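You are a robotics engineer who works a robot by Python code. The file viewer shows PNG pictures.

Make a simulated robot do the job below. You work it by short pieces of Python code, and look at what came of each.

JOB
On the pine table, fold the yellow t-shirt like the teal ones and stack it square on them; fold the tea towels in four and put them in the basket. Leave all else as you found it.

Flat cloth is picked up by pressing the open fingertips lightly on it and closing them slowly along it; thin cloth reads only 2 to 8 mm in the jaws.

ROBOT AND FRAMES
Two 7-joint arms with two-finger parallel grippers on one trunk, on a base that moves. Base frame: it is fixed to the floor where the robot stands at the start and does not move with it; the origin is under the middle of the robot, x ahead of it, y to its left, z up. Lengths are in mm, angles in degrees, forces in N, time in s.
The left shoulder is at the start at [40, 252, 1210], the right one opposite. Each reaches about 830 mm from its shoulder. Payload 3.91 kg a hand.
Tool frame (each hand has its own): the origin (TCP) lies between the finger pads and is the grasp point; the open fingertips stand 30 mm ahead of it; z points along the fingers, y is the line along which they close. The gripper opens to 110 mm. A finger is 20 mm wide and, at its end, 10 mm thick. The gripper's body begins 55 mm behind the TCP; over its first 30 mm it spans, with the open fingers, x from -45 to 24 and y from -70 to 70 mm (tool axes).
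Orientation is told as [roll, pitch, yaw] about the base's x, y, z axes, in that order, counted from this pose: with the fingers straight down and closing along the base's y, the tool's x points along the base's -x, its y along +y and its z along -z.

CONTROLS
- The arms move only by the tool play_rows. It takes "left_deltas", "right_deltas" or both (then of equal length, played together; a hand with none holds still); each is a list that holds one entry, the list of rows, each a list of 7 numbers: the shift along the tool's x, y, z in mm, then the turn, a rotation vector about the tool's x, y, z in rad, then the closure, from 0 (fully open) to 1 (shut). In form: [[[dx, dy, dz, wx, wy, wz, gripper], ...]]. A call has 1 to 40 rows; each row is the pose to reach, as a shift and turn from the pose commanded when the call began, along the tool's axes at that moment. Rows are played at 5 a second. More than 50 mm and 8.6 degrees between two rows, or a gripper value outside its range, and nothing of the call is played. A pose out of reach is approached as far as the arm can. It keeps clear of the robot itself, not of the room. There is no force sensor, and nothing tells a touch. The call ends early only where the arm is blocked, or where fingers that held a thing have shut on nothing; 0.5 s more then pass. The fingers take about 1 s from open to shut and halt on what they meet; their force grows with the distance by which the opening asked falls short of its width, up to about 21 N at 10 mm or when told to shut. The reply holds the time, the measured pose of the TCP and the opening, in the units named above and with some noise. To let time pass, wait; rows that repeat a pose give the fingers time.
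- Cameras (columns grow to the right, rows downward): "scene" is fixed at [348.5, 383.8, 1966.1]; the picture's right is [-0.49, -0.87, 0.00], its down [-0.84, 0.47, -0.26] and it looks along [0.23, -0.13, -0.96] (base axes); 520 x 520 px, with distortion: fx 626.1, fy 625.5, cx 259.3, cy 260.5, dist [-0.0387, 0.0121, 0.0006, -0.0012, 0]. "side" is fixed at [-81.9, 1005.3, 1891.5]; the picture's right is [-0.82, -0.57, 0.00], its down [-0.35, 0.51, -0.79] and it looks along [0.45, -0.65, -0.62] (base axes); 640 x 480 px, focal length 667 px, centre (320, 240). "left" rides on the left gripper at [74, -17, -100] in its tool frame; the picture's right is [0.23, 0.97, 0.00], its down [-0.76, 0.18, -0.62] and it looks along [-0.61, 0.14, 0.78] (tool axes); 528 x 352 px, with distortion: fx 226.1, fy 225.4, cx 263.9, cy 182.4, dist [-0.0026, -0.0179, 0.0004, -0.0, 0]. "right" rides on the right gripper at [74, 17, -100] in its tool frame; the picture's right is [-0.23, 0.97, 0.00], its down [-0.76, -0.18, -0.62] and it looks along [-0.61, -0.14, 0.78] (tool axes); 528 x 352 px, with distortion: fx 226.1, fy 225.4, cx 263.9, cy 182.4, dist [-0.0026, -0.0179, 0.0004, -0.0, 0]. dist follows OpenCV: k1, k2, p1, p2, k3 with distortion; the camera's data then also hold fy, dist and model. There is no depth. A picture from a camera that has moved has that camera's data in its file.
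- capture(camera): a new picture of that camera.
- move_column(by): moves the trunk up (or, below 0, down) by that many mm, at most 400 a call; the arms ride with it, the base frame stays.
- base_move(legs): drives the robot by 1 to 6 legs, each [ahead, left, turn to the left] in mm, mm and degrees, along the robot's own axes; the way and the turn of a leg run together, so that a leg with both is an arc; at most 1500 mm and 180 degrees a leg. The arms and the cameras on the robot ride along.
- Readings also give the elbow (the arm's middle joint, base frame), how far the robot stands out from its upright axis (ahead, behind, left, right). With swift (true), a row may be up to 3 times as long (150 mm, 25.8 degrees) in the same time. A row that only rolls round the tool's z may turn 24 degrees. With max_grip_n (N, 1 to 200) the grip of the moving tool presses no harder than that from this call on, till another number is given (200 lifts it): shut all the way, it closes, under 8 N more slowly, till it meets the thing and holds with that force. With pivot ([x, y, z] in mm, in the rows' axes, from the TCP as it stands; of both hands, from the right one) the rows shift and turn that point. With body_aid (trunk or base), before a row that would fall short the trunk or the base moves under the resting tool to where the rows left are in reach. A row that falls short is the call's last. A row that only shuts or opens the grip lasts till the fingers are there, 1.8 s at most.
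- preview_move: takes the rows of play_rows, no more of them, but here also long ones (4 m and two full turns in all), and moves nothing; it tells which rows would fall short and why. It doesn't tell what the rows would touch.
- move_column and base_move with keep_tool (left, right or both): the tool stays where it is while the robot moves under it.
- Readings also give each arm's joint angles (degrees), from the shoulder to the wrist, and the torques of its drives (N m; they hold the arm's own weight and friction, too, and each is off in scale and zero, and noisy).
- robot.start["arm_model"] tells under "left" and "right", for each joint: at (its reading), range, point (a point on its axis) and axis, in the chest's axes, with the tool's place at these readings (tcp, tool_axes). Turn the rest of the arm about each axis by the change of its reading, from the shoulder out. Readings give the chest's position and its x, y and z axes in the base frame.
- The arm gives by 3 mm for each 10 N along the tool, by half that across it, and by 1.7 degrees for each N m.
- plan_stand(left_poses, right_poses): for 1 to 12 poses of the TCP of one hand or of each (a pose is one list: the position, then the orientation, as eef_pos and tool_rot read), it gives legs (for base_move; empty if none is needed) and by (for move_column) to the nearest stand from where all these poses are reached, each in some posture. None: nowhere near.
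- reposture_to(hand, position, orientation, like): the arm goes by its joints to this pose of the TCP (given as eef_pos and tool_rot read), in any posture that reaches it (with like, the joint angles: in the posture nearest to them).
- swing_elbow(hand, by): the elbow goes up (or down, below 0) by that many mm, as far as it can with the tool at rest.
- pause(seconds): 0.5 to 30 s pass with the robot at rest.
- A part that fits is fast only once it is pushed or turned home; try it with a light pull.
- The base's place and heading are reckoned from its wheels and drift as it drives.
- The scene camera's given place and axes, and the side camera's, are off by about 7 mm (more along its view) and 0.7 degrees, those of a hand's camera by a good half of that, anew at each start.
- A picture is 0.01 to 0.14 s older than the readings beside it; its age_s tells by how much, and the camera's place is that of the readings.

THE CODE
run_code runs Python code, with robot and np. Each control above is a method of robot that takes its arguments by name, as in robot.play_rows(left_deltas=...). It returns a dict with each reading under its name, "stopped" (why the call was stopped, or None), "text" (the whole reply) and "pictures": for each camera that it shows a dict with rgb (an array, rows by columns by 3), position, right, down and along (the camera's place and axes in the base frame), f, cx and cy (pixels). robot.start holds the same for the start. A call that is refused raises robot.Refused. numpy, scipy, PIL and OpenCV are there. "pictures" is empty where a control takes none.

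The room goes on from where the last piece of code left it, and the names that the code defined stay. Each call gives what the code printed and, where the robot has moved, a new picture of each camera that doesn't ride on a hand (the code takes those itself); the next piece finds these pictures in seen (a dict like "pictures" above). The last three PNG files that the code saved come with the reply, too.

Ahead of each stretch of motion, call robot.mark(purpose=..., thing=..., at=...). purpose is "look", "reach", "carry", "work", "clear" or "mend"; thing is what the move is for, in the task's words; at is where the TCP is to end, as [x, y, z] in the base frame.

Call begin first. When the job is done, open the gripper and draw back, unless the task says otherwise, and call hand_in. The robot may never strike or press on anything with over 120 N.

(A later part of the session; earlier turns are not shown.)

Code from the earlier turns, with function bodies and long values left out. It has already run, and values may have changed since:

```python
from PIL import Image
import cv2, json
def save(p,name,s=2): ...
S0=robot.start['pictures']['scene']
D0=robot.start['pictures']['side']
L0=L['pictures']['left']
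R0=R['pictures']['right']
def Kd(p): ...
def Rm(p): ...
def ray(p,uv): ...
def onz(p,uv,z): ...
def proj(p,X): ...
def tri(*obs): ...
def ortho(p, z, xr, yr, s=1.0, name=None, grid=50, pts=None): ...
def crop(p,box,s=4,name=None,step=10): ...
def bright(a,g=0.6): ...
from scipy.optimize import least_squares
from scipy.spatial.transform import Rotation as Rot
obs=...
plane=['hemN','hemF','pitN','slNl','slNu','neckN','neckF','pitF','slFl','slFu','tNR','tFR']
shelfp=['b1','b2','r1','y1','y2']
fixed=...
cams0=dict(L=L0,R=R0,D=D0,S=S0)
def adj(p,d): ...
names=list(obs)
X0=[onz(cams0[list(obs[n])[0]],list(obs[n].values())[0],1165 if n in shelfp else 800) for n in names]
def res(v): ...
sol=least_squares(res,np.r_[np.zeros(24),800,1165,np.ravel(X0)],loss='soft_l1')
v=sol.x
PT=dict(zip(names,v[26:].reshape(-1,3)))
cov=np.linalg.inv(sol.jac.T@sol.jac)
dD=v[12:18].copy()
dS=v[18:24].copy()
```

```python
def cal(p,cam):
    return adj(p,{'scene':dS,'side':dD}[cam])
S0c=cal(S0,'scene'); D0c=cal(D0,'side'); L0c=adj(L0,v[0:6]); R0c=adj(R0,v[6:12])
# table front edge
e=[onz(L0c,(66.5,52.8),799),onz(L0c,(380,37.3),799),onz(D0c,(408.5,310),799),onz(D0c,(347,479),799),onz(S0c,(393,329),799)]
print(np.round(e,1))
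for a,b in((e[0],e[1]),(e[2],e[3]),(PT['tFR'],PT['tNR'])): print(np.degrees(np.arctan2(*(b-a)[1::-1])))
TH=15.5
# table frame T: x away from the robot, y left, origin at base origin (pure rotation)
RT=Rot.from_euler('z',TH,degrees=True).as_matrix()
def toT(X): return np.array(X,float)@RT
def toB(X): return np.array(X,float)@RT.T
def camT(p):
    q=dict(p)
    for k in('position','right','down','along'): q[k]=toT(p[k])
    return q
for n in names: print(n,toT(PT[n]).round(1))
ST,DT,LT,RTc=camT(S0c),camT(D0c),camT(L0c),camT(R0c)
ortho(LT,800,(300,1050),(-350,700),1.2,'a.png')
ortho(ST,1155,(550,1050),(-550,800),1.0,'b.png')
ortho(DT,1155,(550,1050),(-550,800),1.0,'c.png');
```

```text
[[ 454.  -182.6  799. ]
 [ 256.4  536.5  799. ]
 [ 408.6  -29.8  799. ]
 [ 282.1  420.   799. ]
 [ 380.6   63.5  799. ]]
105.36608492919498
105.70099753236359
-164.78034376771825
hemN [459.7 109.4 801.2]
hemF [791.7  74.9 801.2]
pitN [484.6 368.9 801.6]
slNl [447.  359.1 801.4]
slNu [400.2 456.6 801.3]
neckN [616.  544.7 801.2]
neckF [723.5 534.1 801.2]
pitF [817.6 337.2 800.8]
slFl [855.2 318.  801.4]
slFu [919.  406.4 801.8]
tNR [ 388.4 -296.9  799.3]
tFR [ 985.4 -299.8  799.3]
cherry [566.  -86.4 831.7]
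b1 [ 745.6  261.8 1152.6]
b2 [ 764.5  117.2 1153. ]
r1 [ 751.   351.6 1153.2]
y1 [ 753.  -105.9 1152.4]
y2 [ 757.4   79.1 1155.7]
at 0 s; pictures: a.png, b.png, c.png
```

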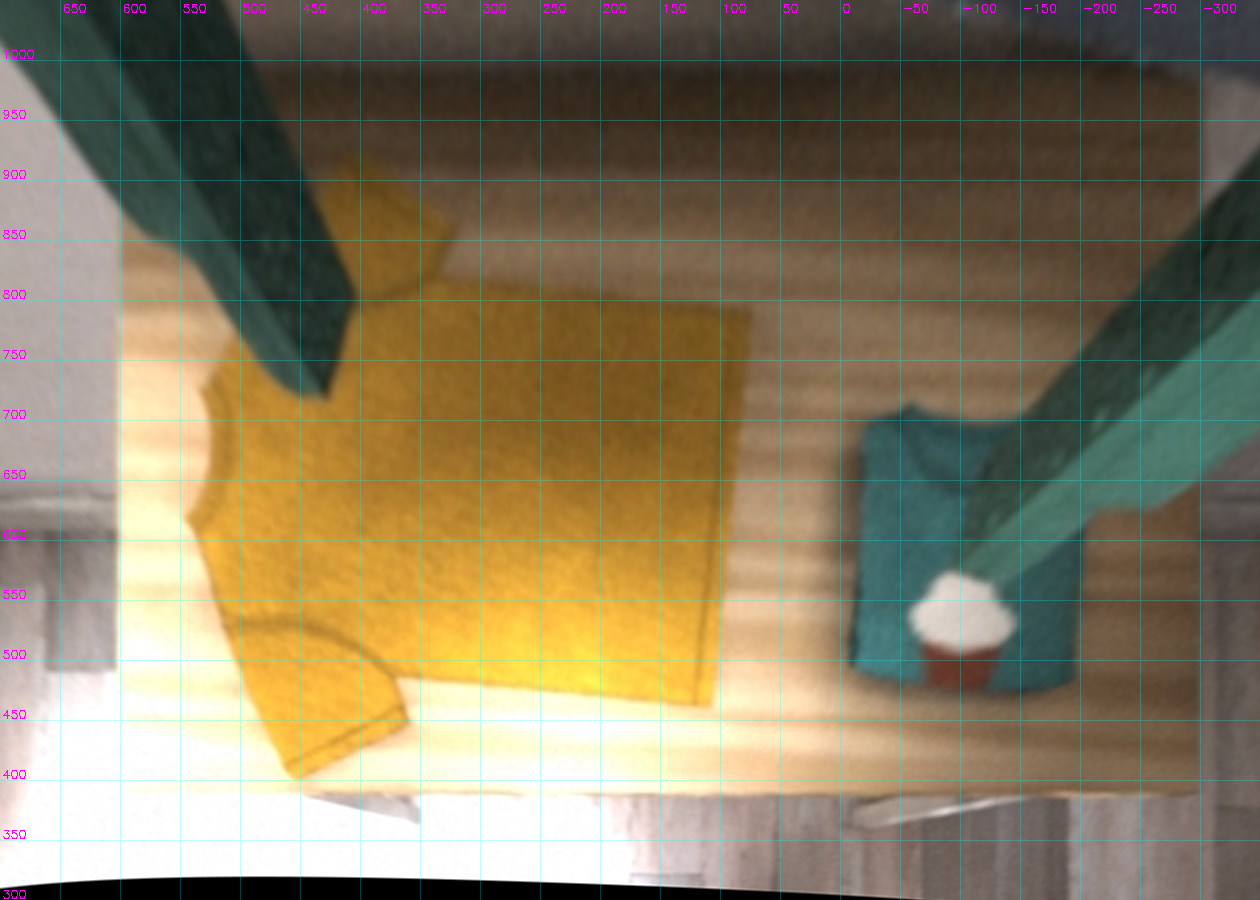

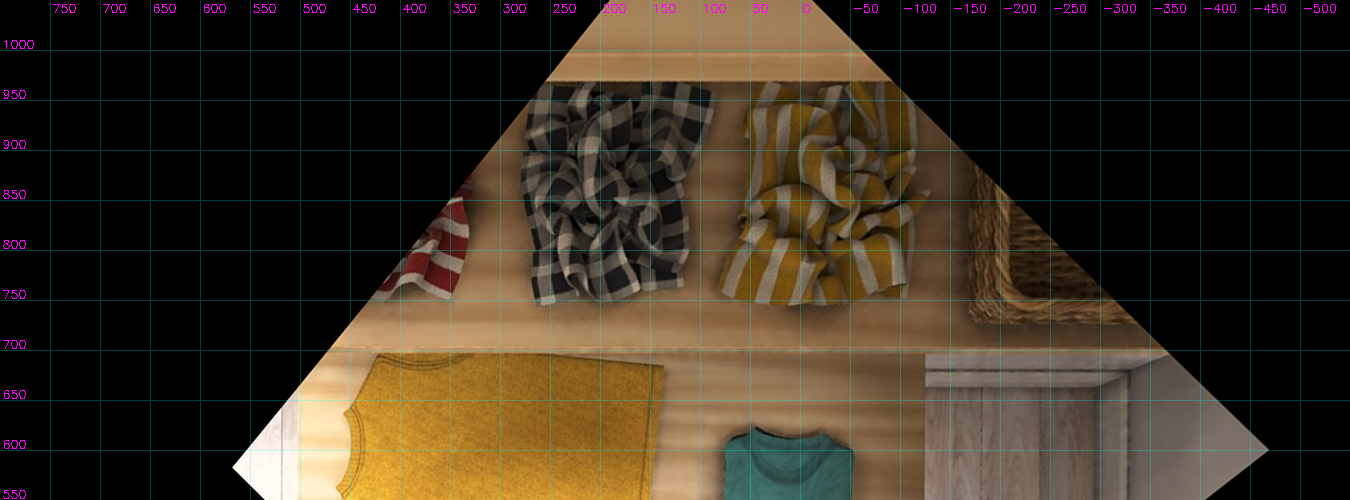

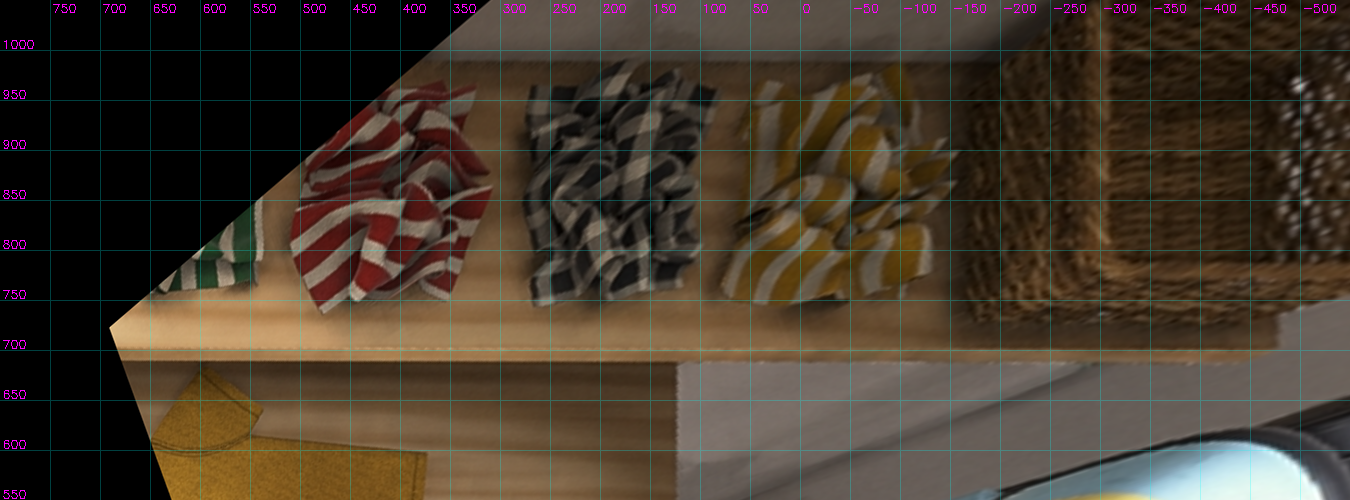

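```python
def onx(p,uv,x):
    o,v=ray(p,uv); return o+v*(x-o[0])/v[0]
def ony(p,uv,y):
    o,v=ray(p,uv); return o+v*(y-o[1])/v[1]
print(ST['position'],DT['position'])
for x in(702,750):
  print('upper shelf',x,onx(ST,(0,143),x).round(),onx(ST,(0,127),x).round(),onx(DT,(0,129),x).round(),onx(DT,(0,108),x).round())
print('lower shelf underside',onx(DT,(100,392),702).round(), onx(DT,(0,473),702).round())
print('wall corner floor',onz(ST,(421,41),0).round(),onz(ST,(515,119),0).round(), onz(RTc,(193,184),0).round())
print('basket rim', [onz(DT,uv,1240).round() for uv in[(167,96),(279,114),(323,59),(229,44)]])
print('basket rim S', onz(ST,(332,42),1240).round(), tri((ST,(332,42)),(DT,(277,113))))
print('basket bottom', [onz(DT,uv,1152).round() for uv in[(178,128),(273,144),(318,88)]])
print('teal',[onz(ST,uv,830).round() for uv in[(271,231),(339,175),(408,245),(342,304),(277,210),(316,179)]])
print('teal',[onz(DT,uv,830).round() for uv in[(270,307),(305,261),(378,282),(350,331),(270,296),(289,270)]])
print('table legs',onz(DT,(385,461),0).round(),onz(LT,(179,36),0).round(),onz(LT,(340,27),0).round())
crop(bright(S0['rgb'],0.7),(250,310,520,520),4,'a.png')
crop(bright(D0['rgb'],0.7),(330,0,640,480),2,'b.png')
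crop(bright(L0['rgb'],0.7),(400,210,528,352),6,'c.png');
```

```text
[ 437.87101659  277.09503313 1966.55175   ] [ 193.96584842  992.34390066 1890.95223363]
upper shelf 702 [ 702.  264. 1566.] [ 702.  257. 1580.] [ 702.  540. 1565.] [ 702.  532. 1584.]
upper shelf 750 [ 750.  262. 1493.] [ 750.  254. 1510.] [ 750.  497. 1534.] [ 750.  488. 1555.]
lower shelf underside [ 702.  519. 1131.] [ 702.  699. 1192.]
wall corner floor [  975. -1124.    -0.] [  534. -1122.     0.] [  991. -1130.     0.]
basket rim [array([ 967., -154., 1240.]), array([ 704., -160., 1240.]), array([ 714., -458., 1240.]), array([ 970., -467., 1240.])]
basket rim S [ 719. -154. 1240.] (array([ 711.1, -151.2, 1246.3]), [5.9, 5.9])
basket bottom [array([ 964., -174., 1152.]), array([ 731., -181., 1152.]), array([ 734., -479., 1152.])]
teal [array([676.,  -8., 830.]), array([ 663., -185.,  830.]), array([ 472., -173.,  830.]), array([484.,  -0., 830.]), array([698., -47., 830.]), array([ 689., -147.,  830.])]
teal [array([680.,  -8., 830.]), array([ 664., -188.,  830.]), array([ 472., -174.,  830.]), array([485.,   2., 830.]), array([695., -42., 830.]), array([ 688., -143.,  830.])]
table legs [ 428. -259.    0.] [ 439. -272.    0.] [431. 572.   0.]
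at 0 s; pictures: a.png, b.png, c.png
```

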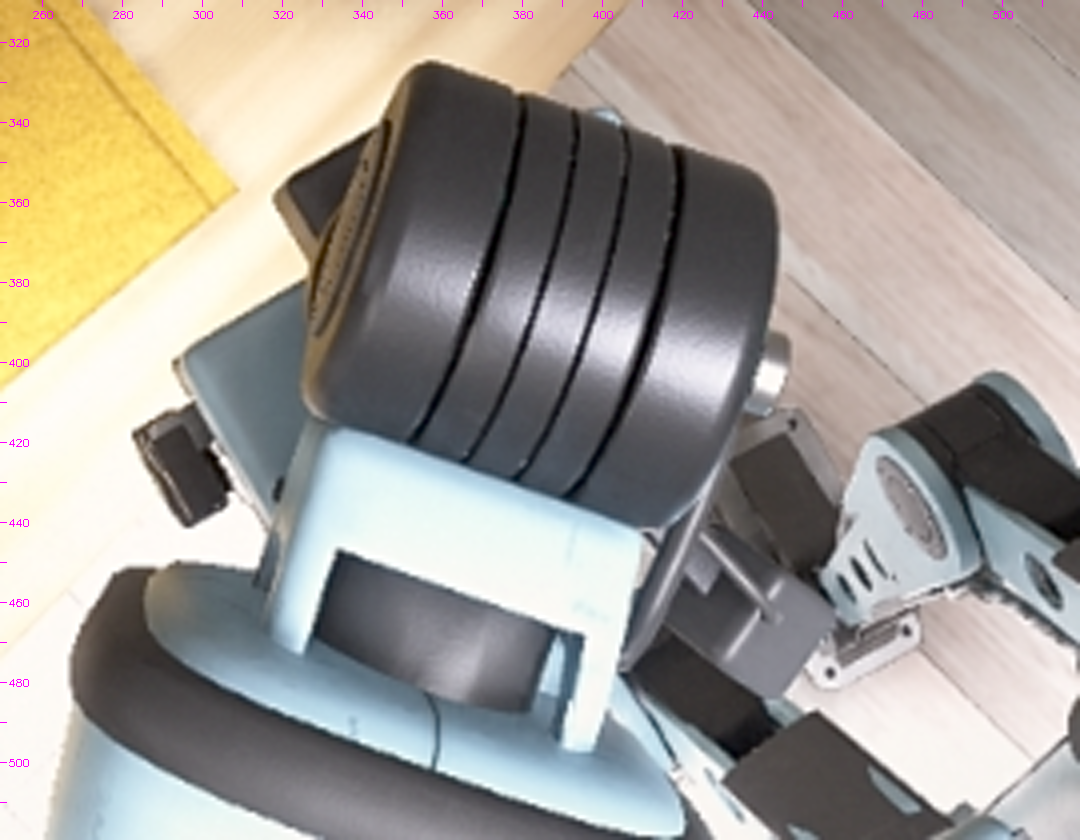

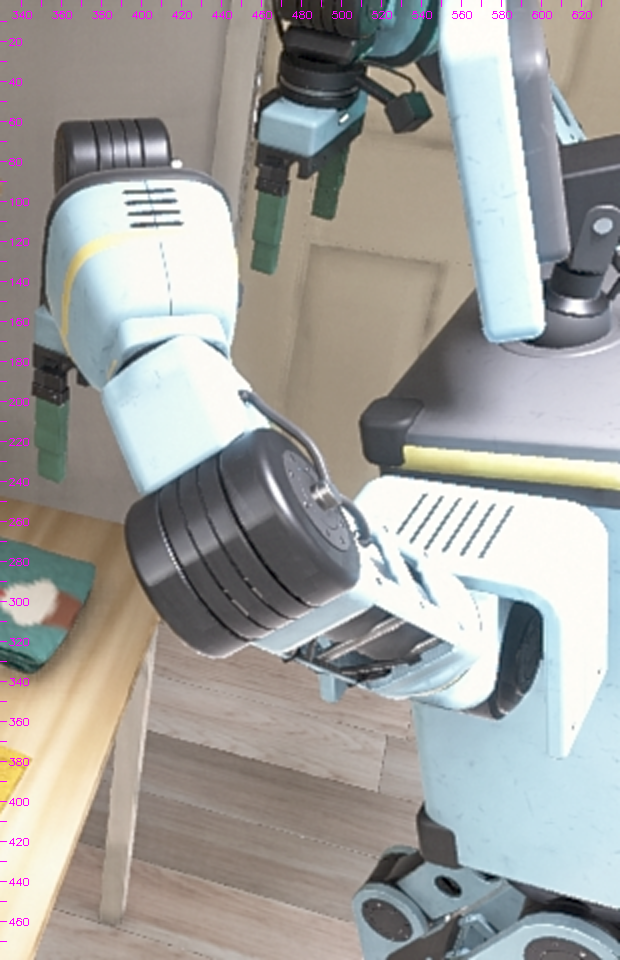

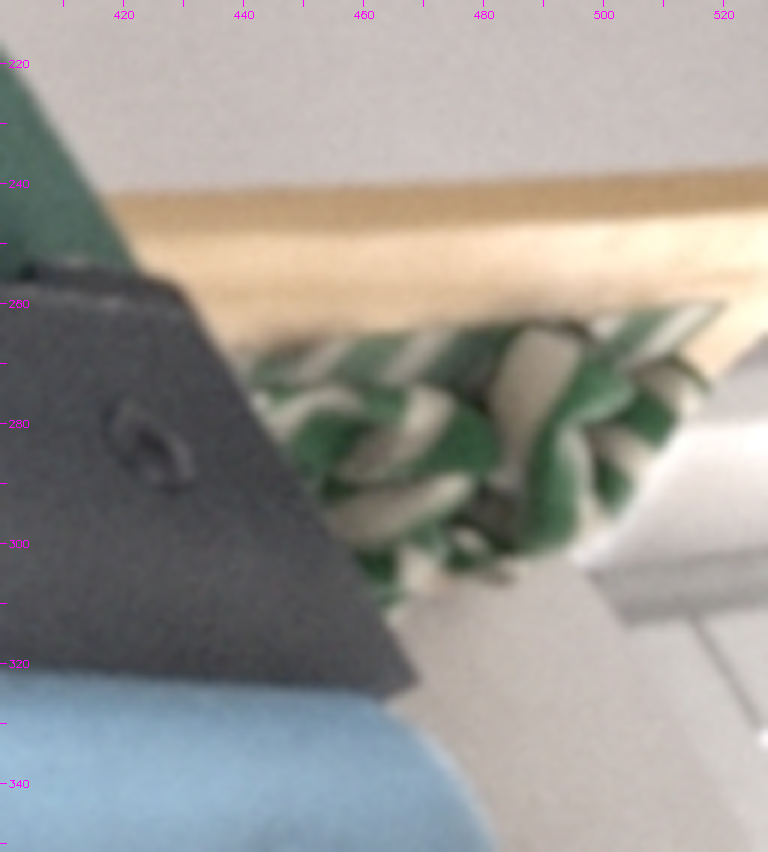

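```python
AM=robot.start['arm_model']
R0m=np.diag([-1.,1,-1])
def rot(ax,a): return Rot.from_euler(ax,a,degrees=True).as_matrix()
def rpy2R(r): return Rot.from_euler('xyz',r,degrees=True).as_matrix()@R0m
def R2rpy(Rr): return Rot.from_matrix(Rr@R0m).as_euler('xyz',degrees=True)
def fk(h,q):
    m=AM[h]; Rr=np.eye(3); t=np.zeros(3); pts=[]; axs=[]
    for i in range(7):
        p=np.array(m['point'][i]); a=np.array(m['axis'][i]); a=a/np.linalg.norm(a)
        pts.append(Rr@p+t); axs.append(Rr@a)
        Ri=Rot.from_rotvec(a*np.radians(q[i]-m['at'][i])).as_matrix()
        t=t+Rr@(p-Ri@p); Rr=Rr@Ri
    return Rr@np.array(m['tcp'])+t, Rr@np.array(m['tool_axes']).T, np.array(pts), np.array(axs)
def chestT(x,y,z=1215.9,pitch=18.1,head=0):
    Rc=rot('z',head)@rot('y',pitch); return np.array([x,y,0])+rot('z',head)@np.array([20,0,z]),Rc
def ik(h,P,Rr,ch,q0,elb=None,w=0.02):
    c,Rc=ch; Pc=Rc.T@(np.array(P,float)-c); Rt=Rc.T@Rr; rg=np.array(AM[h]['range'])
    q0=np.clip(q0,rg[:,0]+0.5,rg[:,1]-0.5)
    def f(q):
        p,r,pts,_=fk(h,q)
        out=[*(p-Pc),*(Rot.from_matrix(r@Rt.T).as_rotvec()*300)]
        if elb is not None: out.append(0.1*((Rc@pts[3]+c)[2]-elb))
        return np.r_[out,w*(q-q0)]
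    s=least_squares(f,q0,bounds=(rg[:,0],rg[:,1]))
    p,r,pts,_=fk(h,s.x)
    return s.x,np.linalg.norm(f(s.x)[:6]),pts@Rc.T+c
def TR(tilt,yaw=0,top=True,roll=0):
    # fingers tilted forward by tilt, closing line horizontal; top: camera on the far/upper side
    return rot('z',yaw)@rot('y',-tilt)@rot('z',(180 if top else 0)+roll)@R0m
ch=chestT(120,275)
tests={'left':[('farB',(892,402,800),45),('farBend',(596,432,805),45),('nearB',(425,448,800),10),('nearBend',(721,419,805),25),('shelf',(760,400,1152),45),('vert',(550,420,800),0)],
'right':[('farA',(779,97,800),45),('farAend',(648,110,805),45),('nearA',(476,127,800),10),('nearAend',(608,114,805),25),('shelf',(760,150,1152),45),('vert',(550,130,800),0)]}
for h in tests:
  for top in(True,False):
    for n,P,t in tests[h]:
        Rr=TR(t,0,top); P=np.array(P)-30*Rr[:,2]
        for q0 in ([40,40,0,80,0,0,0],):
          for el in (1000,1150):
            q,e,pts=ik(h,P,Rr,ch,np.array(q0,float),el)
            print(h,top,n,el,q.round(),round(e,1),'elb',pts[3].round(),'wr',pts[5].round())
```

```text
left True farB 1000 [  74.   -9.  -12.   21.  -12.  -34. -157.] 2.7 elb [ 447.  467. 1052.] wr [734. 403. 956.]
left True farB 1150 [  93.   -6. -147.   21.   96.  -20. -124.] 2.7 elb [ 470.  477. 1099.] wr [734. 403. 957.]
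left True farBend 1000 [ 57.  40. -78. 117.   1. -76. -99.] 0.0 elb [ 334.  719. 1000.] wr [440. 432. 961.]
left True farBend 1150 [ 100.   31. -131.  117.   12.  -72.  -59.] 0.0 elb [ 451.  677. 1149.] wr [440. 432. 961.]
left True nearB 1000 [  50.   45.  -71.  133.   35.  -95. -103.] 0.0 elb [ 302.  744. 1000.] wr [ 387.  448. 1017.]
left True nearB 1150 [  99.   41. -124.  133.   45.  -70.  -74.] 0.0 elb [ 421.  725. 1149.] wr [ 387.  448. 1017.]
left True nearBend 1000 [  64.   22.  -57.   82. -150.   77.   48.] 0.0 elb [ 400.  627. 1000.] wr [ 628.  419. 1004.]
left True nearBend 1150 [  99.   24. -113.   82. -122.   53.   75.] 0.0 elb [ 468.  640. 1149.] wr [ 628.  419. 1004.]
left True shelf 1000 [  81.    8.  -31.   96. -164.  107.   33.] 0.8 elb [ 465.  556. 1080.] wr [ 604.  400. 1307.]
left True shelf 1150 [  94.   22.  -53.   96. -142.   98.   52.] 0.0 elb [ 471.  630. 1151.] wr [ 604.  400. 1308.]
left True vert 1000 [  61.   31.  -63.  103. -128.   97.   60.] 0.0 elb [ 375.  673. 1000.] wr [ 550.  420. 1020.]
left True vert 1150 [  98.   32. -111.  103. -105.   67.   75.] 0.0 elb [ 449.  682. 1149.] wr [ 550.  420. 1020.]
left False farB 1000 [ 74. -10.  -7.  21. -15. -34.  22.] 2.7 elb [ 447.  465. 1052.] wr [734. 403. 956.]
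left False farB 1150 [ 83. -11.  -6.   2. -19. -25.  28.] 2.1 elb [ 468.  460. 1100.] wr [734. 403. 956.]
left False farBend 1000 [ 56.  40. -77. 117.   1. -76.  80.] 0.0 elb [332. 719. 998.] wr [440. 432. 961.]
left False farBend 1150 [ 100.   31. -130.  117.   12.  -72.  121.] 0.0 elb [ 450.  678. 1147.] wr [440. 432. 961.]
left False nearB 1000 [ 50.  45. -70. 133.  35. -95.  77.] 0.0 elb [300. 744. 999.] wr [ 387.  448. 1017.]
left False nearB 1150 [  98.   41. -124.  133.   45.  -70.  106.] 0.0 elb [ 420.  726. 1148.] wr [ 387.  448. 1017.]
left False nearBend 1000 [ 64.  21. -57.  82.  30. -78.  47.] 0.0 elb [399. 625. 999.] wr [ 628.  419. 1004.]
left False nearBend 1150 [  99.   25. -113.   82.   57.  -53.   75.] 0.0 elb [ 467.  640. 1147.] wr [ 628.  419. 1004.]
left False shelf 1000 [  73.  -13.   -9.   96.  -12. -108.    8.] 0.5 elb [ 441.  447. 1049.] wr [ 604.  400. 1307.]
left False shelf 1150 [ 94.  22. -53.  96.  37. -98.  51.] 0.0 elb [ 471.  629. 1149.] wr [ 604.  400. 1308.]
left False vert 1000 [ 61.  30. -62. 103.  51. -97.  59.] 0.0 elb [374. 673. 999.] wr [ 550.  420. 1020.]
left False vert 1150 [  98.   32. -111.  103.   75.  -67.   75.] 0.0 elb [ 449.  682. 1148.] wr [ 550.  420. 1020.]
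right True farA 1000 [  63.   26.  -63.   78.   14.  -56. -123.] 0.0 elb [ 389.  -99. 1000.] wr [623.  97. 956.]
right True farA 1150 [ 100.   24. -125.   78.   27.  -42.  -77.] 0.0 elb [ 468.  -88. 1149.] wr [623.  97. 956.]
right True farAend 1000 [  58.   38.  -73.  108.    6.  -70. -105.] 0.0 elb [ 345. -159. 1000.] wr [492. 110. 961.]
right True farAend 1150 [ 100.   32. -127.  108.   15.  -63.  -65.] 0.0 elb [ 449. -131. 1149.] wr [492. 110. 961.]
right True nearA 1000 [  57.   39.  -71.  124.   39.  -94. -105.] 0.0 elb [ 339. -165. 1000.] wr [ 438.  127. 1017.]
right True nearA 1150 [  99.   36. -119.  124.   52.  -68.  -81.] 0.0 elb [ 437. -152. 1149.] wr [ 438.  127. 1017.]
right True nearAend 1000 [  59.   36.  -65.  109.   29.  -83. -117.] 0.0 elb [ 354. -149. 1000.] wr [ 515.  114. 1004.]
right True nearAend 1150 [  98.   35. -116.  109.   43.  -62.  -87.] 0.0 elb [ 439. -148. 1149.] wr [ 515.  114. 1004.]
right True shelf 1000 [  81.    8.  -31.   96. -164.  107.   33.] 0.8 elb [ 465.   -6. 1079.] wr [ 604.  149. 1307.]
right True shelf 1150 [  94.   22.  -53.   96. -142.   98.   52.] 0.0 elb [ 471.  -80. 1151.] wr [ 604.  150. 1308.]
right True vert 1000 [  61.   31.  -63.  103. -128.   97.   60.] 0.0 elb [ 375. -123. 1000.] wr [ 550.  130. 1020.]
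right True vert 1150 [  98.   32. -111.  103. -105.   67.   75.] 0.0 elb [ 449. -132. 1149.] wr [ 550.  130. 1020.]
right False farA 1000 [ 63.  26. -62.  78.  14. -56.  57.] 0.0 elb [388. -98. 998.] wr [623.  97. 956.]
right False farA 1150 [  99.   24. -124.   78.   27.  -42.  102.] 0.0 elb [ 467.  -89. 1146.] wr [623.  97. 956.]
right False farAend 1000 [ 57.  38. -72. 108.   5. -70.  74.] 0.0 elb [ 344. -158.  998.] wr [492. 110. 961.]
right False farAend 1150 [  99.   32. -126.  108.   15.  -64.  114.] 0.0 elb [ 448. -132. 1147.] wr [492. 110. 961.]
right False nearA 1000 [ 56.  39. -71. 124.  39. -94.  74.] 0.0 elb [ 338. -164.  999.] wr [ 438.  127. 1017.]
right False nearA 1150 [  98.   36. -118.  124.   52.  -69.   99.] 0.0 elb [ 437. -152. 1148.] wr [ 438.  127. 1017.]
right False nearAend 1000 [ 58.  36. -65. 109.  29. -83.  63.] 0.0 elb [ 353. -149.  999.] wr [ 515.  114. 1004.]
right False nearAend 1150 [  98.   36. -115.  109.   43.  -62.   93.] 0.0 elb [ 439. -149. 1148.] wr [ 515.  114. 1004.]
right False shelf 1000 [  73.  -13.   -9.   96.  -12. -108.    8.] 0.5 elb [ 441.  103. 1049.] wr [ 604.  150. 1307.]
right False shelf 1150 [ 94.  22. -53.  96.  37. -98.  51.] 0.0 elb [ 471.  -79. 1149.] wr [ 604.  150. 1308.]
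right False vert 1000 [ 61.  30. -62. 103.  51. -97.  59.] 0.0 elb [ 374. -123.  999.] wr [ 550.  130. 1020.]
right False vert 1150 [  98.   32. -111.  103.   75.  -67.   75.] 0.0 elb [ 449. -132. 1148.] wr [ 550.  130. 1020.]
at 0 s; pictures: none, as the robot has not moved
```

```python
from scipy.spatial.transform import Slerp
from scipy.interpolate import CubicHermiteSpline, PchipInterpolator
COR=dict(t=np.zeros(3),a=0.0)   # odometry -> table frame correction
def Wm(): return rot('z',-TH+COR['a'])
def o2T(p): return Wm()@np.array(p,float)+COR['t']
def T2o(p): return Wm().T@(np.array(p,float)-COR['t'])
last=dict(robot.start); cmd={}   # cmd is kept in odometry frame
def sync(r,hands=('left','right')):
    for h in hands:
        g=cmd[h][2] if h in cmd else 110.
        cmd[h]=(np.array(r[h+'_eef_pos'],float),rpy2R(r[h+'_tool_rot']),g)
sync(last)
def cur(h): return (o2T(cmd[h][0]),Wm()@cmd[h][1],cmd[h][2])
def meas(h,r=None):
    r=r or last
    return o2T(r[h+'_eef_pos']),Wm()@rpy2R(r[h+'_tool_rot']),r[h+'_finger_gap']
def baseT(r=None):
    b=(r or last)['robot x, y, heading']; p=o2T([b[0],b[1],0]); return np.array([p[0],p[1],b[2]-TH+COR['a']])
def chest_now():
    return o2T(last['chest position']),Wm()@np.array(last['chest axes']).T
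def report(r):
    global last; last=r
    print('t',r['time_s'],'stopped',r['stopped'],'base',baseT().round(1),'chest z',r['chest position'][2])
    for h in('left','right'):
        p,Rr,g=meas(h); c=cur(h)
        print(' ',h,'tip',(p+30*Rr[:,2]).round(1),'err',(p-c[0]).round(1),'ang',round(np.degrees(Rot.from_matrix(Rr@c[1].T).magnitude()),1),'gap',g,'elb',o2T(r[h+'_elbow']).round(),'q',np.round(r[h+'_joint angles']).astype(int),'tq',r[h+'_joint torques'])
def rows(h,poses):
    p0,Rc,_=cmd[h]; out=[]
    for P,Rr,g in poses:
        out.append([*(Rc.T@(T2o(P)-p0)),*Rot.from_matrix(Rc.T@Wm().T@Rr).as_rotvec(),float(np.clip(1-g/110,0,1))])
    return [[[float(x) for x in r] for r in out]]
def steps(h,poses):
    ps=[cur(h)]+list(poses)
    return max(np.linalg.norm(a[0]-b[0]) for a,b in zip(ps,ps[1:])),max(np.degrees(Rot.from_matrix(a[1]@b[1].T).magnitude()) for a,b in zip(ps,ps[1:]))
def play(left=None,right=None,quiet=False,**kw):
    P={h:p for h,p in(('left',left),('right',right)) if p is not None}
    n=max(len(p) for p in P.values())
    for h in P:
        P[h]=list(P[h])+[P[h][-1]]*(n-len(P[h]))
        s=steps(h,P[h]); assert kw.get('swift') or (s[0]<49.5 and s[1]<8.5),(h,s)
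    global last
    for i in range(0,n,40):
        r=robot.play_rows(**{h+'_deltas':rows(h,P[h][i:i+40]) for h in P},**kw)
        for h in P:
            a,b,g=P[h][i:i+40][-1]; cmd[h]=(T2o(a),Wm().T@b,g)
        last=r
        if r['stopped']:
            report(r); print(r['text']); sync(r,P.keys()); return r
    if not quiet: report(r)
    return r
def prev(left=None,right=None):
    P={h:p for h,p in(('left',left),('right',right)) if p is not None}
    n=max(len(p) for p in P.values())
    for h in P:
        P[h]=list(P[h])+[P[h][-1]]*(n-len(P[h])); print(h,'rows',n,'max step',np.round(steps(h,P[h]),1))
    k=int(np.ceil(n/40)); idx=list(range(n-1,-1,-k))[::-1]
    r=robot.preview_move(**{h+'_deltas':rows(h,[P[h][i] for i in idx]) for h in P}); print(r['text'])
def tip(P,Rr,g): return (np.array(P,float)-30*Rr[:,2],Rr,g)     # pose from the fingertip centre
def tipof(pose): return pose[0]+30*pose[1][:,2]
def spline(start,wps):
    # wps: list of (seconds, pose); smooth through the via poses, at rest at both ends
    ts=np.r_[0,np.cumsum([w[0] for w in wps])]; ps=[start]+[w[1] for w in wps]
    def herm(Y):
        Y=np.array(Y,float); d=PchipInterpolator(ts,Y).derivative()(ts); d[0]=0; d[-1]=0
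        return CubicHermiteSpline(ts,Y,d)
    fP=herm([tipof(p) for p in ps]); fg=herm([p[2] for p in ps])
    Rs=Rot.from_matrix([p[1] for p in ps]); ang=np.r_[0,np.cumsum((Rs[1:]*Rs[:-1].inv()).magnitude()+1e-6)]
    fa=herm(ang); sl=Slerp(ang,Rs); n=int(round(ts[-1]*5)); out=[]
    for t in np.linspace(0,ts[-1],n+1)[1:]:
        out.append(tip(fP(t),sl(np.clip(fa(t),0,ang[-1])).as_matrix(),float(fg(t))))
    return out
def mark(purpose,thing,P): robot.mark(purpose=purpose,thing=thing,at=[float(round(x)) for x in T2o(P)])
def handcam(h):
    p=robot.capture(camera=h)['pictures'][h]; q=dict(p)
    q['position']=o2T(p['position'])
    for k in('right','down','along'): q[k]=Wm()@np.array(p[k])
    return q
def fixcam(c): return camT(cal(robot.capture(camera=c)['pictures'][c],c))
# shirt frame
O=(toT(PT['hemN'])+toT(PT['hemF']))/2; es=(toT(PT['neckN'])+toT(PT['neckF']))/2-O; es[2]=0; es/=np.linalg.norm(es); ew=np.array([es[1],-es[0],0])
SY=np.degrees(np.arctan2(ew[1],ew[0]))
def sh(w,s,z): 
    p=O+w*ew+s*es; p[2]=z; return p
for n in plane[:10]:
    d=toT(PT[n])-O; print(n,round(d@ew),round(d@es))
print(SY)
STAND=np.array([150,240.])
hov={'left':tip(sh(-233,317,960),TR(0,SY+30),70),'right':tip(sh(-156,32,960),TR(0,SY),70)}
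rel={}
ch0=(np.array(last['chest position']),np.array(last['chest axes']).T)
for h in hov:
    P=hov[h][0]-np.r_[STAND,0]+np.array([1.3,-3.1,0]); Rr=hov[h][1]
    q,e,pts=ik(h,P,Rr,ch0,np.array([90,35,-110,120,45,-70,-85.]),1170)
    rel[h]=(P,Rr,q); print(h,P.round(),R2rpy(Rr).round(1),q.round(),e,pts[3].round())
    qs=np.array(last[h+'_joint angles'])
    for a in np.linspace(0,1,7):
        p,r,pts,_=fk(h,qs+(q-qs)*a); print('   ',toT(ch0[1]@p+ch0[0]).round(),toT(ch0[1]@pts[5]+ch0[0]).round(),toT(ch0[1]@pts[3]+ch0[0]).round())
```

```text
hemN -167 1
hemF 167 -1
pitN -168 262
slNl -204 248
slNu -260 341
neckN -54 449
neckF 54 449
pitF 167 263
slFl 206 247
slFu 261 341
-5.625273144012667
left [276. 187. 990.] [   0.     0.  -155.6] [ 98.  51. -87. 144.  83. -93. -63.] 7.433502141821177 [ 268.  493. 1170.]
    [ 395.  183. 1312.] [ 395.  183. 1502.] [ 246.  443. 1427.]
    [ 399.  151. 1314.] [ 409.  285. 1449.] [ 207.  506. 1372.]
    [ 449.  150. 1353.] [ 417.  337. 1367.] [ 197.  542. 1296.]
    [ 524.  166. 1324.] [ 423.  322. 1285.] [ 221.  546. 1220.]
    [ 547.  118. 1201.] [ 416.  254. 1227.] [ 271.  519. 1166.]
    [ 452.   53. 1063.] [ 382.  168. 1197.] [ 334.  468. 1148.]
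    [322. 104. 989.] [ 324.  102. 1179.] [ 390.  404. 1170.]
right [ 325. -104.  990.] [  0.    0.  174.4] [100.  34. -88. 131.  83. -92. -78.] 0.006288133913888136 [ 330. -412. 1170.]
    [ 293.  -75. 1368.] [ 292.  -75. 1558.] [ 188. -344. 1447.]
    [ 326. -105. 1306.] [ 325. -101. 1496.] [ 212. -374. 1407.]
    [ 346. -132. 1239.] [ 344. -124. 1429.] [ 229. -402. 1361.]
    [ 351. -155. 1171.] [ 350. -144. 1360.] [ 237. -428. 1313.]
    [ 342. -171. 1104.] [ 341. -161. 1294.] [ 236. -450. 1264.]
    [ 320. -182. 1043.] [ 319. -175. 1233.] [ 226. -469. 1216.]
    [ 285. -187.  990.] [ 285. -187. 1180.] [ 208. -486. 1170.]
at 0 s; pictures: none, as the robot has not moved
```

```python
hov={'left':tip(sh(-220,317,900),TR(0,SY+30),70),'right':tip(sh(-156,32,900),TR(0,SY),70)}
for h in hov:
    P=hov[h][0]-np.r_[STAND,0]+np.array([1.3,-3.1,0]); Rr=hov[h][1]
    q,e,pts=ik(h,P,Rr,ch0,np.array([90,35,-110,120,45,-70,-85.]),1170)
    rel[h]=(P,Rr,q); print(h,P.round(),q.round(),e)
mark('reach','yellow t-shirt',hov['right'][0])
for h in('right','left'):
    P,Rr,q=rel[h]
    mark('reach','yellow t-shirt',hov[h][0])
    r=robot.reposture_to(hand=h,position=[float(x) for x in P],orientation=[float(x) for x in R2rpy(Rr)],like=[float(x) for x in q])
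    sync(r); report(r)
    if r['stopped']: break
print(r['stands out'])
```

```text
left [289. 186. 930.] [ 100.   50. -102.  141.   72.  -82.  -64.] 0.004793498869634518
right [ 325. -104.  930.] [ 101.   33. -101.  128.   76.  -82.  -78.] 0.003980748540763133
t 4.3 stopped None base [  0.4  -3.3 -15.4] chest z 1215.2
  left tip [ 396.1  183.  1281.5] err [0. 0. 0.] ang 0.0 gap 110.2 elb [ 247.  443. 1427.] q [   3  130   52  110  -43  100 -131] tq [7.97, 7.64, 4.44, -4.59, -0.01, 0.03, 0.11]
  right tip [ 285.6 -186.7  899.6] err [0. 0. 0.] ang 0.0 gap 110.2 elb [ 213. -481. 1175.] q [ 103   33 -102  128   77  -81  -77] tq [12.67, 0.89, 8.14, 2.49, -0.06, -0.08, -0.31]
t 9.9 stopped None base [  0.3  -3.3 -15.4] chest z 1215.7
  left tip [327.6 102.2 899.6] err [0. 0. 0.] ang 0.0 gap 110.2 elb [ 389.  402. 1162.] q [  98   51 -100  141   72  -84  -64] tq [11.19, 0.51, 5.28, 1.99, 0.03, -0.08, 0.1]
  right tip [ 285.5 -186.8  899.6] err [0. 0. 0.] ang 0.0 gap 110.2 elb [ 213. -481. 1175.] q [ 103   33 -102  128   77  -81  -77] tq [12.9, 0.34, 8.41, 2.45, -0.01, -0.19, -0.27]
[420.0, 280.0, 560.0, 480.0]
at 10 s; pictures: scene, side
```

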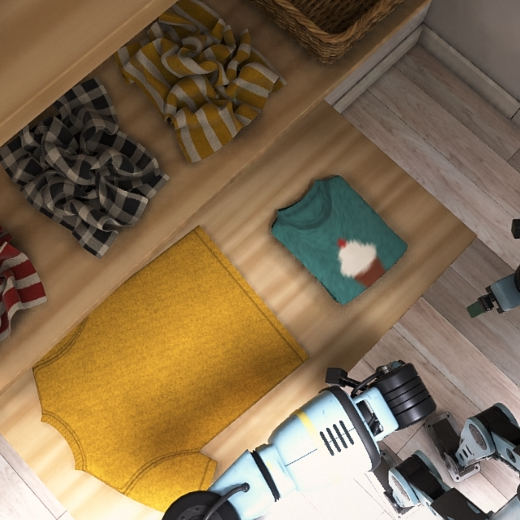

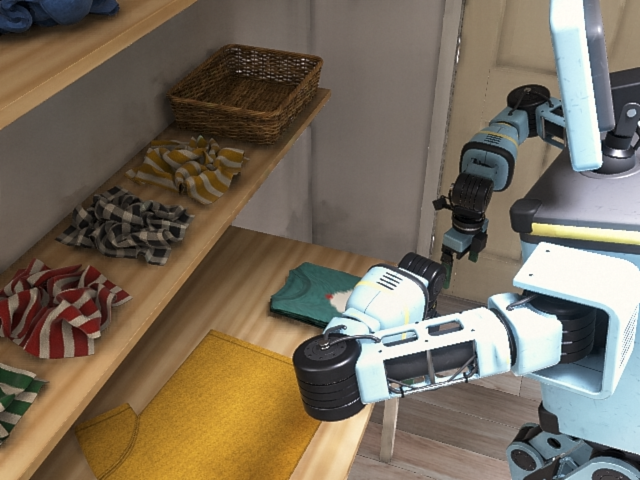

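```python
def leg_to(x,y,head=0.):
    b=baseT(); d=(rot('z',-b[2])@np.array([x-b[0],y-b[1],0]))[:2]; th=np.radians(head-b[2])
    if abs(th)>1e-4:
        V=np.array([[np.sin(th),-(1-np.cos(th))],[1-np.cos(th),np.sin(th)]])/th; d=np.linalg.solve(V,d)
    return [float(d[0]),float(d[1]),float(np.degrees(th))]
def drive(x,y,head=0.,**kw):
    lg=leg_to(x,y,head); print('leg',np.round(lg,1))
    r=robot.base_move(legs=[lg],**kw); sync(r); report(r); return r
mark('reach','yellow t-shirt',hov['left'][0])
r=drive(150,240,0)
Lp=handcam('left'); Rp=handcam('right')
save(Lp,'l.png'); save(Rp,'r.png')
```

```text
leg [116.1 262.   15.4]
t 12.9 stopped None base [1.471e+02 2.416e+02 2.000e-01] chest z 1215.6
  left tip [436.4 424.6 900.2] err [0. 0. 0.] ang 0.0 gap 110.2 elb [ 415.  730. 1163.] q [  98   51 -100  141   72  -84  -64] tq [11.57, 0.7, 5.15, 2.18, -0.03, -0.1, 0.15]
  right tip [471.9 134.4 899.8] err [0. 0. 0.] ang 0.0 gap 110.2 elb [ 480. -169. 1175.] q [ 103   33 -102  128   77  -81  -77] tq [12.66, 0.57, 8.5, 2.68, -0.06, -0.04, -0.33]
at 13 s; pictures: scene, side, l.png, r.png
```

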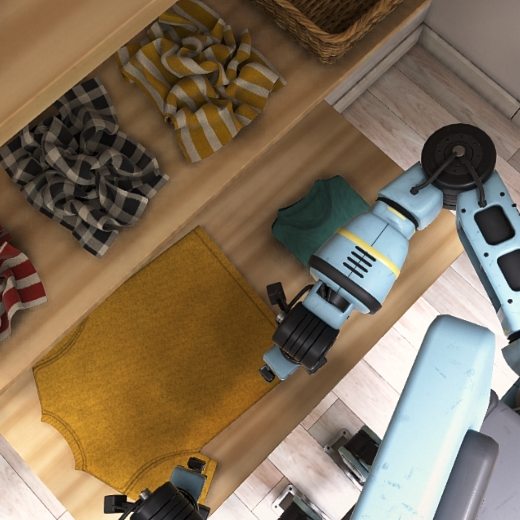

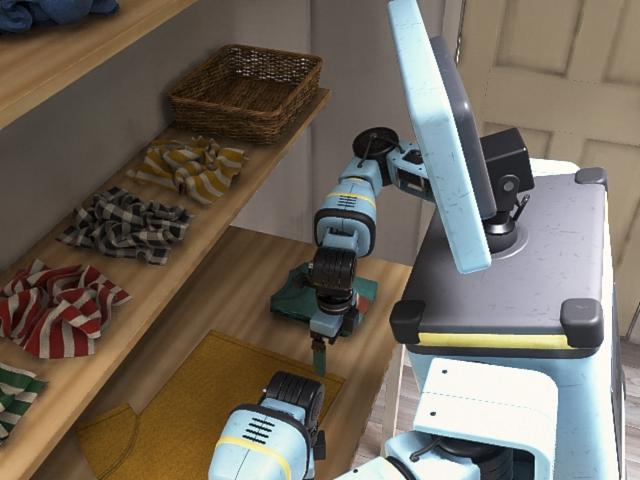

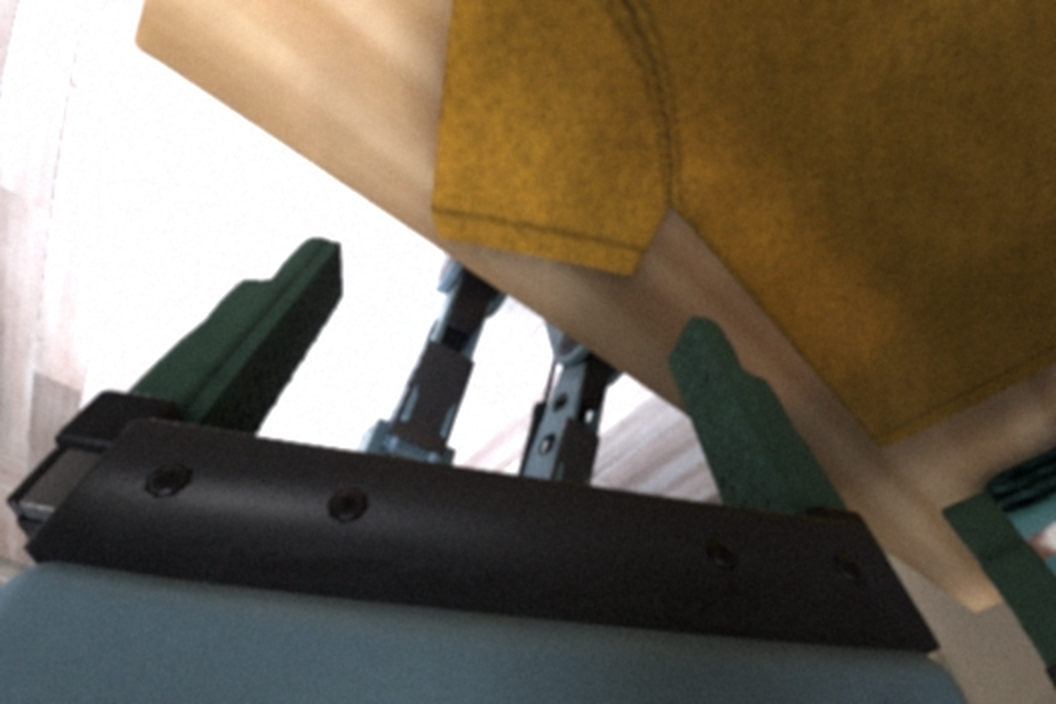

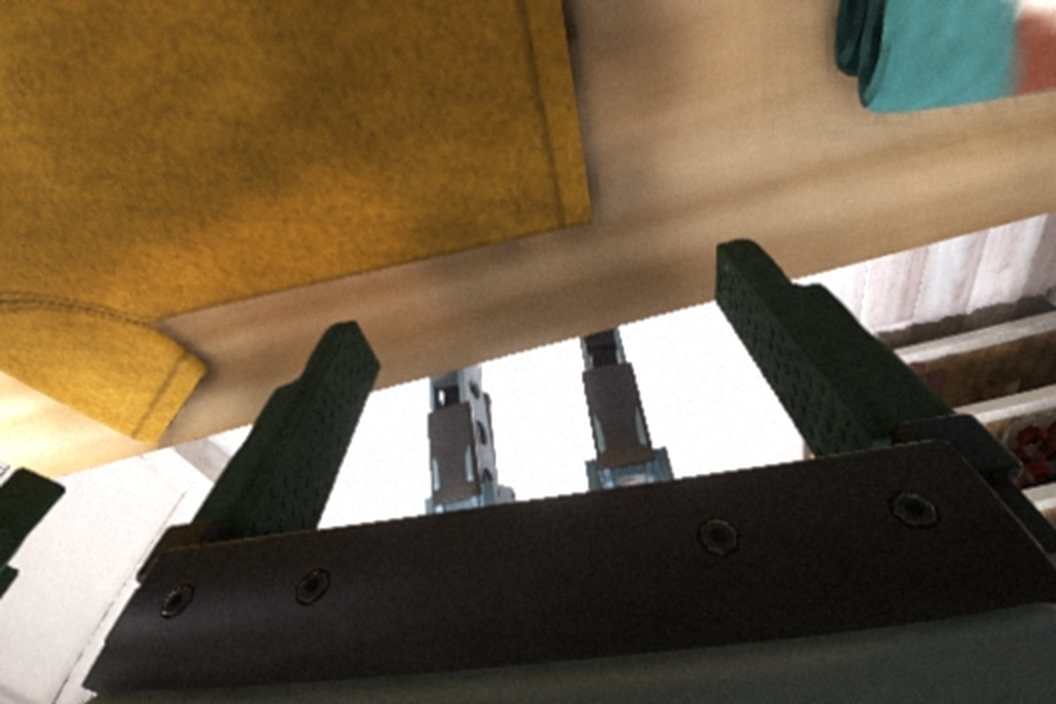

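```python
oL=dict(slNu=(217.75,118.25),slNl=(316.25,137.25),pitN=(334.25,103.75),hemN=(442.25,221.75))
oR=dict(slNu=(76.25,221.25),slNl=(103.25,184.25),pitN=(78.75,160.25),hemN=(295.25,110.75))
for n in oL:
    print(n,toT(PT[n]).round(1),tri((Lp,oL[n]),(Rp,oR[n])),onz(Lp,oL[n],801).round(1),onz(Rp,oR[n],801).round(1))
print(onz(Lp,(67.75,20.75),799).round(1))
# fingertip corners as the hand cameras should see them
for h,p in(('left',Lp),('right',Rp)):
    P,Rr,g=meas(h); im=cv2.resize(p['rgb'],None,fx=3,fy=3,interpolation=cv2.INTER_CUBIC); im=bright(im,0.55)
    for sy in(-1,1):
        for x in(-10,10):
            for y in(55,65):
                for z in (30,):
                    uv=proj(p,P+Rr@np.array([x,sy*y,z]))[0]; cv2.circle(im,(int((uv[0]+.5)*3),int((uv[1]+.5)*3)),3,(255,0,0),-1)
    Image.fromarray(im[250:750,350:1300]).save(h+'.png')
```

```text
slNu [400.2 456.6 801.3] (array([395.5, 450.9, 809. ]), [0.4, 0.4]) [392.4 450.3 801. ] [389.7 463.4 801. ]
slNl [447.  359.1 801.4] (array([441.1, 356.7, 811.5]), [1.4, 1.4]) [440.  351.7 801. ] [434.7 368.9 801. ]
pitN [484.6 368.9 801.6] (array([476.9, 365.9, 804.6]), [1.0, 1.0]) [477.7 364.4 801. ] [474.8 370.  801. ]
hemN [459.7 109.4 801.2] (array([456. , 106.9, 809.1]), [2.9, 2.9]) [457.5  95.8 801. ] [449.6 106.4 801. ]
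[390.3 597.3 799. ]
at 13 s; pictures: left.png, right.png
```

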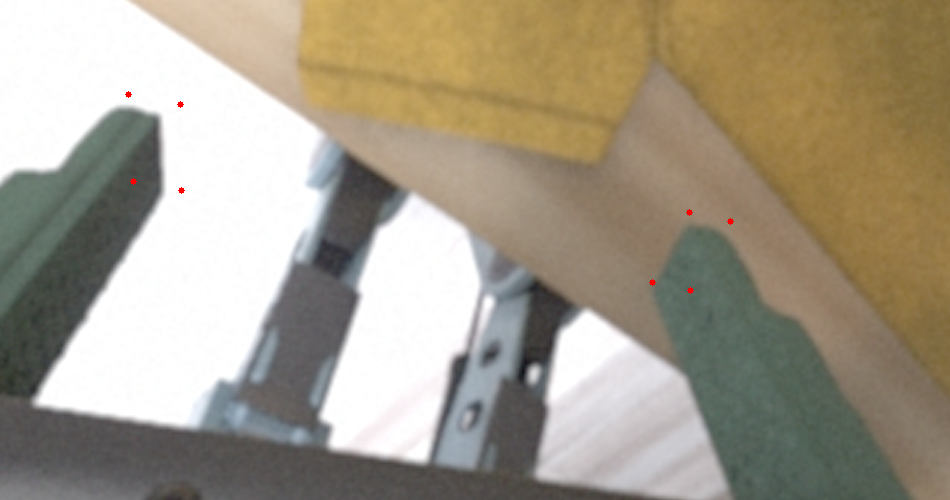

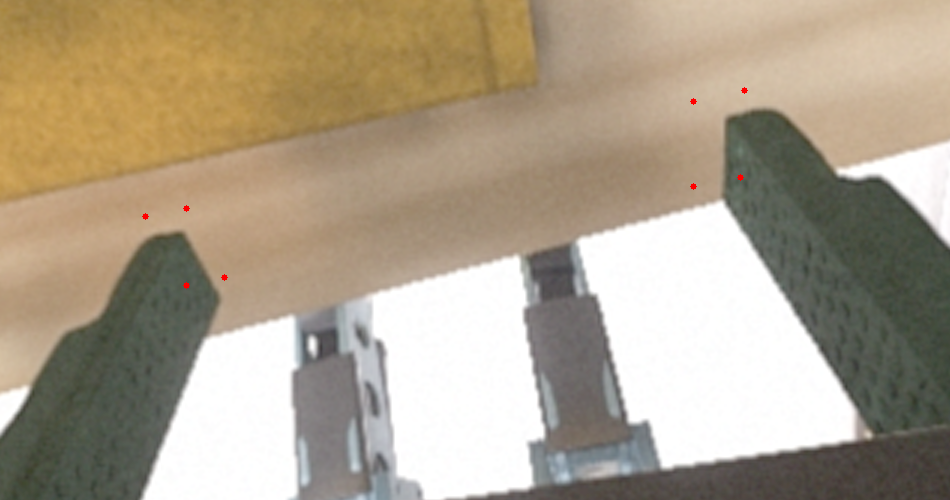

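```python
def toolcam(p,P,Rr):
    q=dict(p); q['position']=Rr.T@(np.array(p['position'])-P)
    for k in('right','down','along'): q[k]=Rr.T@np.array(p[k])
    return q
def fromtool(q,P,Rr):
    p=dict(q); p['position']=Rr@q['position']+P
    for k in('right','down','along'): p[k]=Rr@q[k]
    return p
TC={'left':toolcam(Lp,*meas('left')[:2]),'right':toolcam(Rp,*meas('right')[:2])}
print({h:TC[h]['position'].round(1) for h in TC})
fing={'left':[((10,-55,30),(168.8,121.5)),((-10,-55,30),(170.2,147.8)),((10,55,30),(346.8,158.5)),((-10,55,30),(334.2,178.8))],
'right':[((10,-55,30),(177.2,160.5)),((-10,-55,30),(189.2,182.2)),((10,55,30),(358.2,122.5)),((-10,55,30),(357.5,148.8))]}
scr={'left':[(83.5,239.8),(173.8,251.8),(360.3,275.8),(424.3,283.3)],'right':[(88.3,299.8),(155.8,292.8),(358.8,268.3),(457.8,254.8)]}
pose0={h:(np.array(robot.start[h+'_eef_pos']),rpy2R(robot.start[h+'_tool_rot'])) for h in TC}
pose1={h:(np.array(last[h+'_eef_pos']),rpy2R(last[h+'_tool_rot'])) for h in TC}
def res2(v):
    tc={'left':adj(TC['left'],v[0:6]),'right':adj(TC['right'],v[6:12])}
    c={'D':adj(D0,v[12:18]),'S':adj(S0,v[18:24])}
    r=[]
    for i,p in enumerate((TC['left'],TC['right'],D0,S0)):
        sp,sa=(3.5,0.4) if i<2 else (6,0.6)
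        r+=list((Rm(p)@v[6*i:6*i+3])/np.array([sp,sp,2*sp]))+list(v[6*i+3:6*i+6]/sa)
    dr=v[26:29]; r+=list(dr/np.array([6,6,0.5]))
    ae=v[29:41].reshape(4,3); r+=list(ae.ravel()/2.0)
    sx,sy1,sy2,sz,gw=v[41:46]; r+=[(sz+55)/15,gw/1.0,(sx-24)/5]
    Rd=rot('z',dr[2]); piv=np.array([80,271,0])
    for i,(h,k) in enumerate((('left','L'),('right','R'))):
        c[k]=fromtool(tc[h],pose0[h][0]+ae[i],pose0[h][1])
        c[k+'1']=fromtool(tc[h],Rd@(pose1[h][0]-piv)+piv+np.r_[dr[:2],0]+ae[2+i],Rd@pose1[h][1])
        for X,uv in fing[h]: r+=list((proj(tc[h],np.array(X)+[0,np.sign(X[1])*gw,0])[0]-uv)/1.3)
        for y,uv in zip((-sy1,-sy2,sy2,sy1),scr[h]): r+=list((proj(tc[h],(sx,y,sz))[0]-uv)/1.0)
    X=v[46:].reshape(-1,3)
    for n,x in zip(names,X):
        for k,uv in obs[n].items(): r+=list((proj(c[k],x)[0]-uv)/0.7)
        if n in oL: r+=list((proj(c['L1'],x)[0]-oL[n])/1.2)+list((proj(c['R1'],x)[0]-oR[n])/1.2)
        if n in plane: r.append((x[2]-v[24]+(2 if n[0]=='t' else 0))/1.0)
        if n in shelfp: r.append((x[2]-v[25])/4.0)
    for k,uv,x in fixed: r+=list((proj(c[k],x)[0]-uv)/3)
    return np.array(r)
sol2=least_squares(res2,np.r_[np.zeros(24),800,1152,np.zeros(15),24,45,22,-50,0,np.ravel([PT[n] for n in names])],loss='soft_l1')
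w=sol2.x; print(w[:24].reshape(4,6).round(2),w[24:29].round(2),w[29:41].round(1),w[41:46].round(1),np.abs(res2(w)).max(),sol2.cost)
cov=np.linalg.inv(sol2.jac.T@sol2.jac); print(np.sqrt(np.diag(cov))[24:29])
for n,x in zip(names,w[46:].reshape(-1,3)): print(n,toT(x).round(1))
```

```text
{'left': array([ 74.3, -16.3, -99.6]), 'right': array([  73.3,   18.2, -100.7])}
[[ 2.95  1.87 -0.54  0.12 -0.11  0.35]
 [ 2.38 -3.32  5.86 -0.28 -0.08 -0.23]
 [ 6.67  0.88 -2.1   0.09  0.06  0.37]
 [-0.45 -0.16 -1.86 -0.43  0.34 -0.39]] [ 8.04530e+02  1.15422e+03 -4.00000e-01  5.34000e+00 -2.80000e-01] [ 0.4 -1.1 -0.8  0.   1.   0.5 -1.   0.5 -1.4  0.9 -0.   1.4] [ 23.6  47.4  25.9 -66.4   2.7] 2.667225872649232 26.65210995773196
[3.2589504  3.74269487 3.59634481 3.31160215 0.33829962]
hemN [456.6 111.2 804.7]
hemF [786.4  76.4 804.4]
pitN [481.3 369.2 804. ]
slNl [444.3 359.7 805.5]
slNu [398.3 456.1 804.4]
neckN [613.1 544.1 804.4]
neckF [719.9 533.3 804.4]
pitF [812.9 337.1 804. ]
slFl [850.3 318.  804.6]
slFu [913.8 405.8 805. ]
tNR [ 384.3 -292.3  802.6]
tFR [ 975.9 -295.5  802.5]
cherry [561.6 -83.7 834.5]
b1 [ 742.1  261.8 1153.5]
b2 [ 760.5  118.  1153.9]
r1 [ 747.7  351.1 1154.1]
y1 [ 748.4 -103.9 1153.3]
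y2 [ 753.3   80.1 1156.6]
at 13 s; pictures: none, as the robot has not moved
```

```python
dD=w[12:18].copy(); dS=w[18:24].copy()
TCc={'left':adj(TC['left'],w[0:6]),'right':adj(TC['right'],w[6:12])}
PTT={n:toT(x) for n,x in zip(names,w[46:].reshape(-1,3))}
dr=w[26:29]; piv=np.array([80,271,0]); COR['a']=dr[2]; COR['t']=toT(piv-rot('z',dr[2])@piv+np.r_[dr[:2],0])
def handcam(h):
    r=robot.capture(camera=h); p=dict(r['pictures'][h]); q=fromtool(TCc[h],*meas(h,r if h+'_eef_pos' in r else last)[:2])
    for k in('position','right','down','along'): p[k]=q[k]
    return p
O=(PTT['hemN']+PTT['hemF'])/2; es=(PTT['neckN']+PTT['neckF'])/2-O; es[2]=0; es/=np.linalg.norm(es); ew=np.array([es[1],-es[0],0])
SY=np.degrees(np.arctan2(ew[1],ew[0]))
for n in plane[:10]:
    d=PTT[n]-O; print(n,round(d@ew),round(d@es),end='; ')
print(SY,COR)
# near sleeve cuff
a,b=PTT['slNu'],PTT['slNl']; u=(a-b); u[2]=0; u/=np.linalg.norm(u); nrm=np.array([u[1],-u[0],0])
gB=a-u*40+nrm*13; yawB=np.degrees(np.arctan2(-u[0],u[1])); gA=sh(-153,37,0)
print(gB,yawB,gA)
ZT=803.
def at(P,z): return np.array([P[0],P[1],z],float)
RB=TR(0,yawB); RA=TR(0,SY)
pl=spline(cur('left'),[(1.2,tip(at(gB,822),RB,45)),(1.0,tip(at(gB,ZT),RB,45))])
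pr=spline(cur('right'),[(1.2,tip(at(gA,822),RA,45)),(1.0,tip(at(gA,ZT),RA,45))])
mark('reach','yellow t-shirt',pl[-1][0])
r=play(pl,pr)
Lp=handcam('left'); Rp=handcam('right'); save(Lp,'l.png'); save(Rp,'r.png')
```

```text
hemN -166 1; hemF 166 -1; pitN -167 260; slNl -203 247; slNu -259 338; neckN -54 447; neckF 54 447; pitF 166 261; slFl 205 246; slFu 259 340; -5.771326259561644 {'t': array([-0.13765575,  5.9944026 ,  0.        ]), 'a': np.float64(-0.28235172206562387)}
[427.26241561 425.61437951 804.42912091] 25.517891961176733 [473.01941731 146.03095701   0.        ]
t 15.2 stopped None base [ 1.483e+02  2.472e+02 -1.000e-01] chest z 1215.6
  left tip [428.  426.7 803.2] err [0.8 1.1 0.2] ang 0.0 gap 44.9 elb [ 413.  722. 1108.] q [  86   48 -107  133   55  -77  -62] tq [10.43, 1.76, 4.61, 3.63, -0.11, 0.11, 0.1]
  right tip [473.4 147.6 803.4] err [0.5 1.6 0.4] ang 0.2 gap 45.2 elb [ 476. -146. 1118.] q [  92   29 -109  119   64  -75  -78] tq [12.29, -0.05, 7.95, 3.31, -0.1, -0.07, -0.35]
at 15 s; pictures: scene, side, l.png, r.png
```

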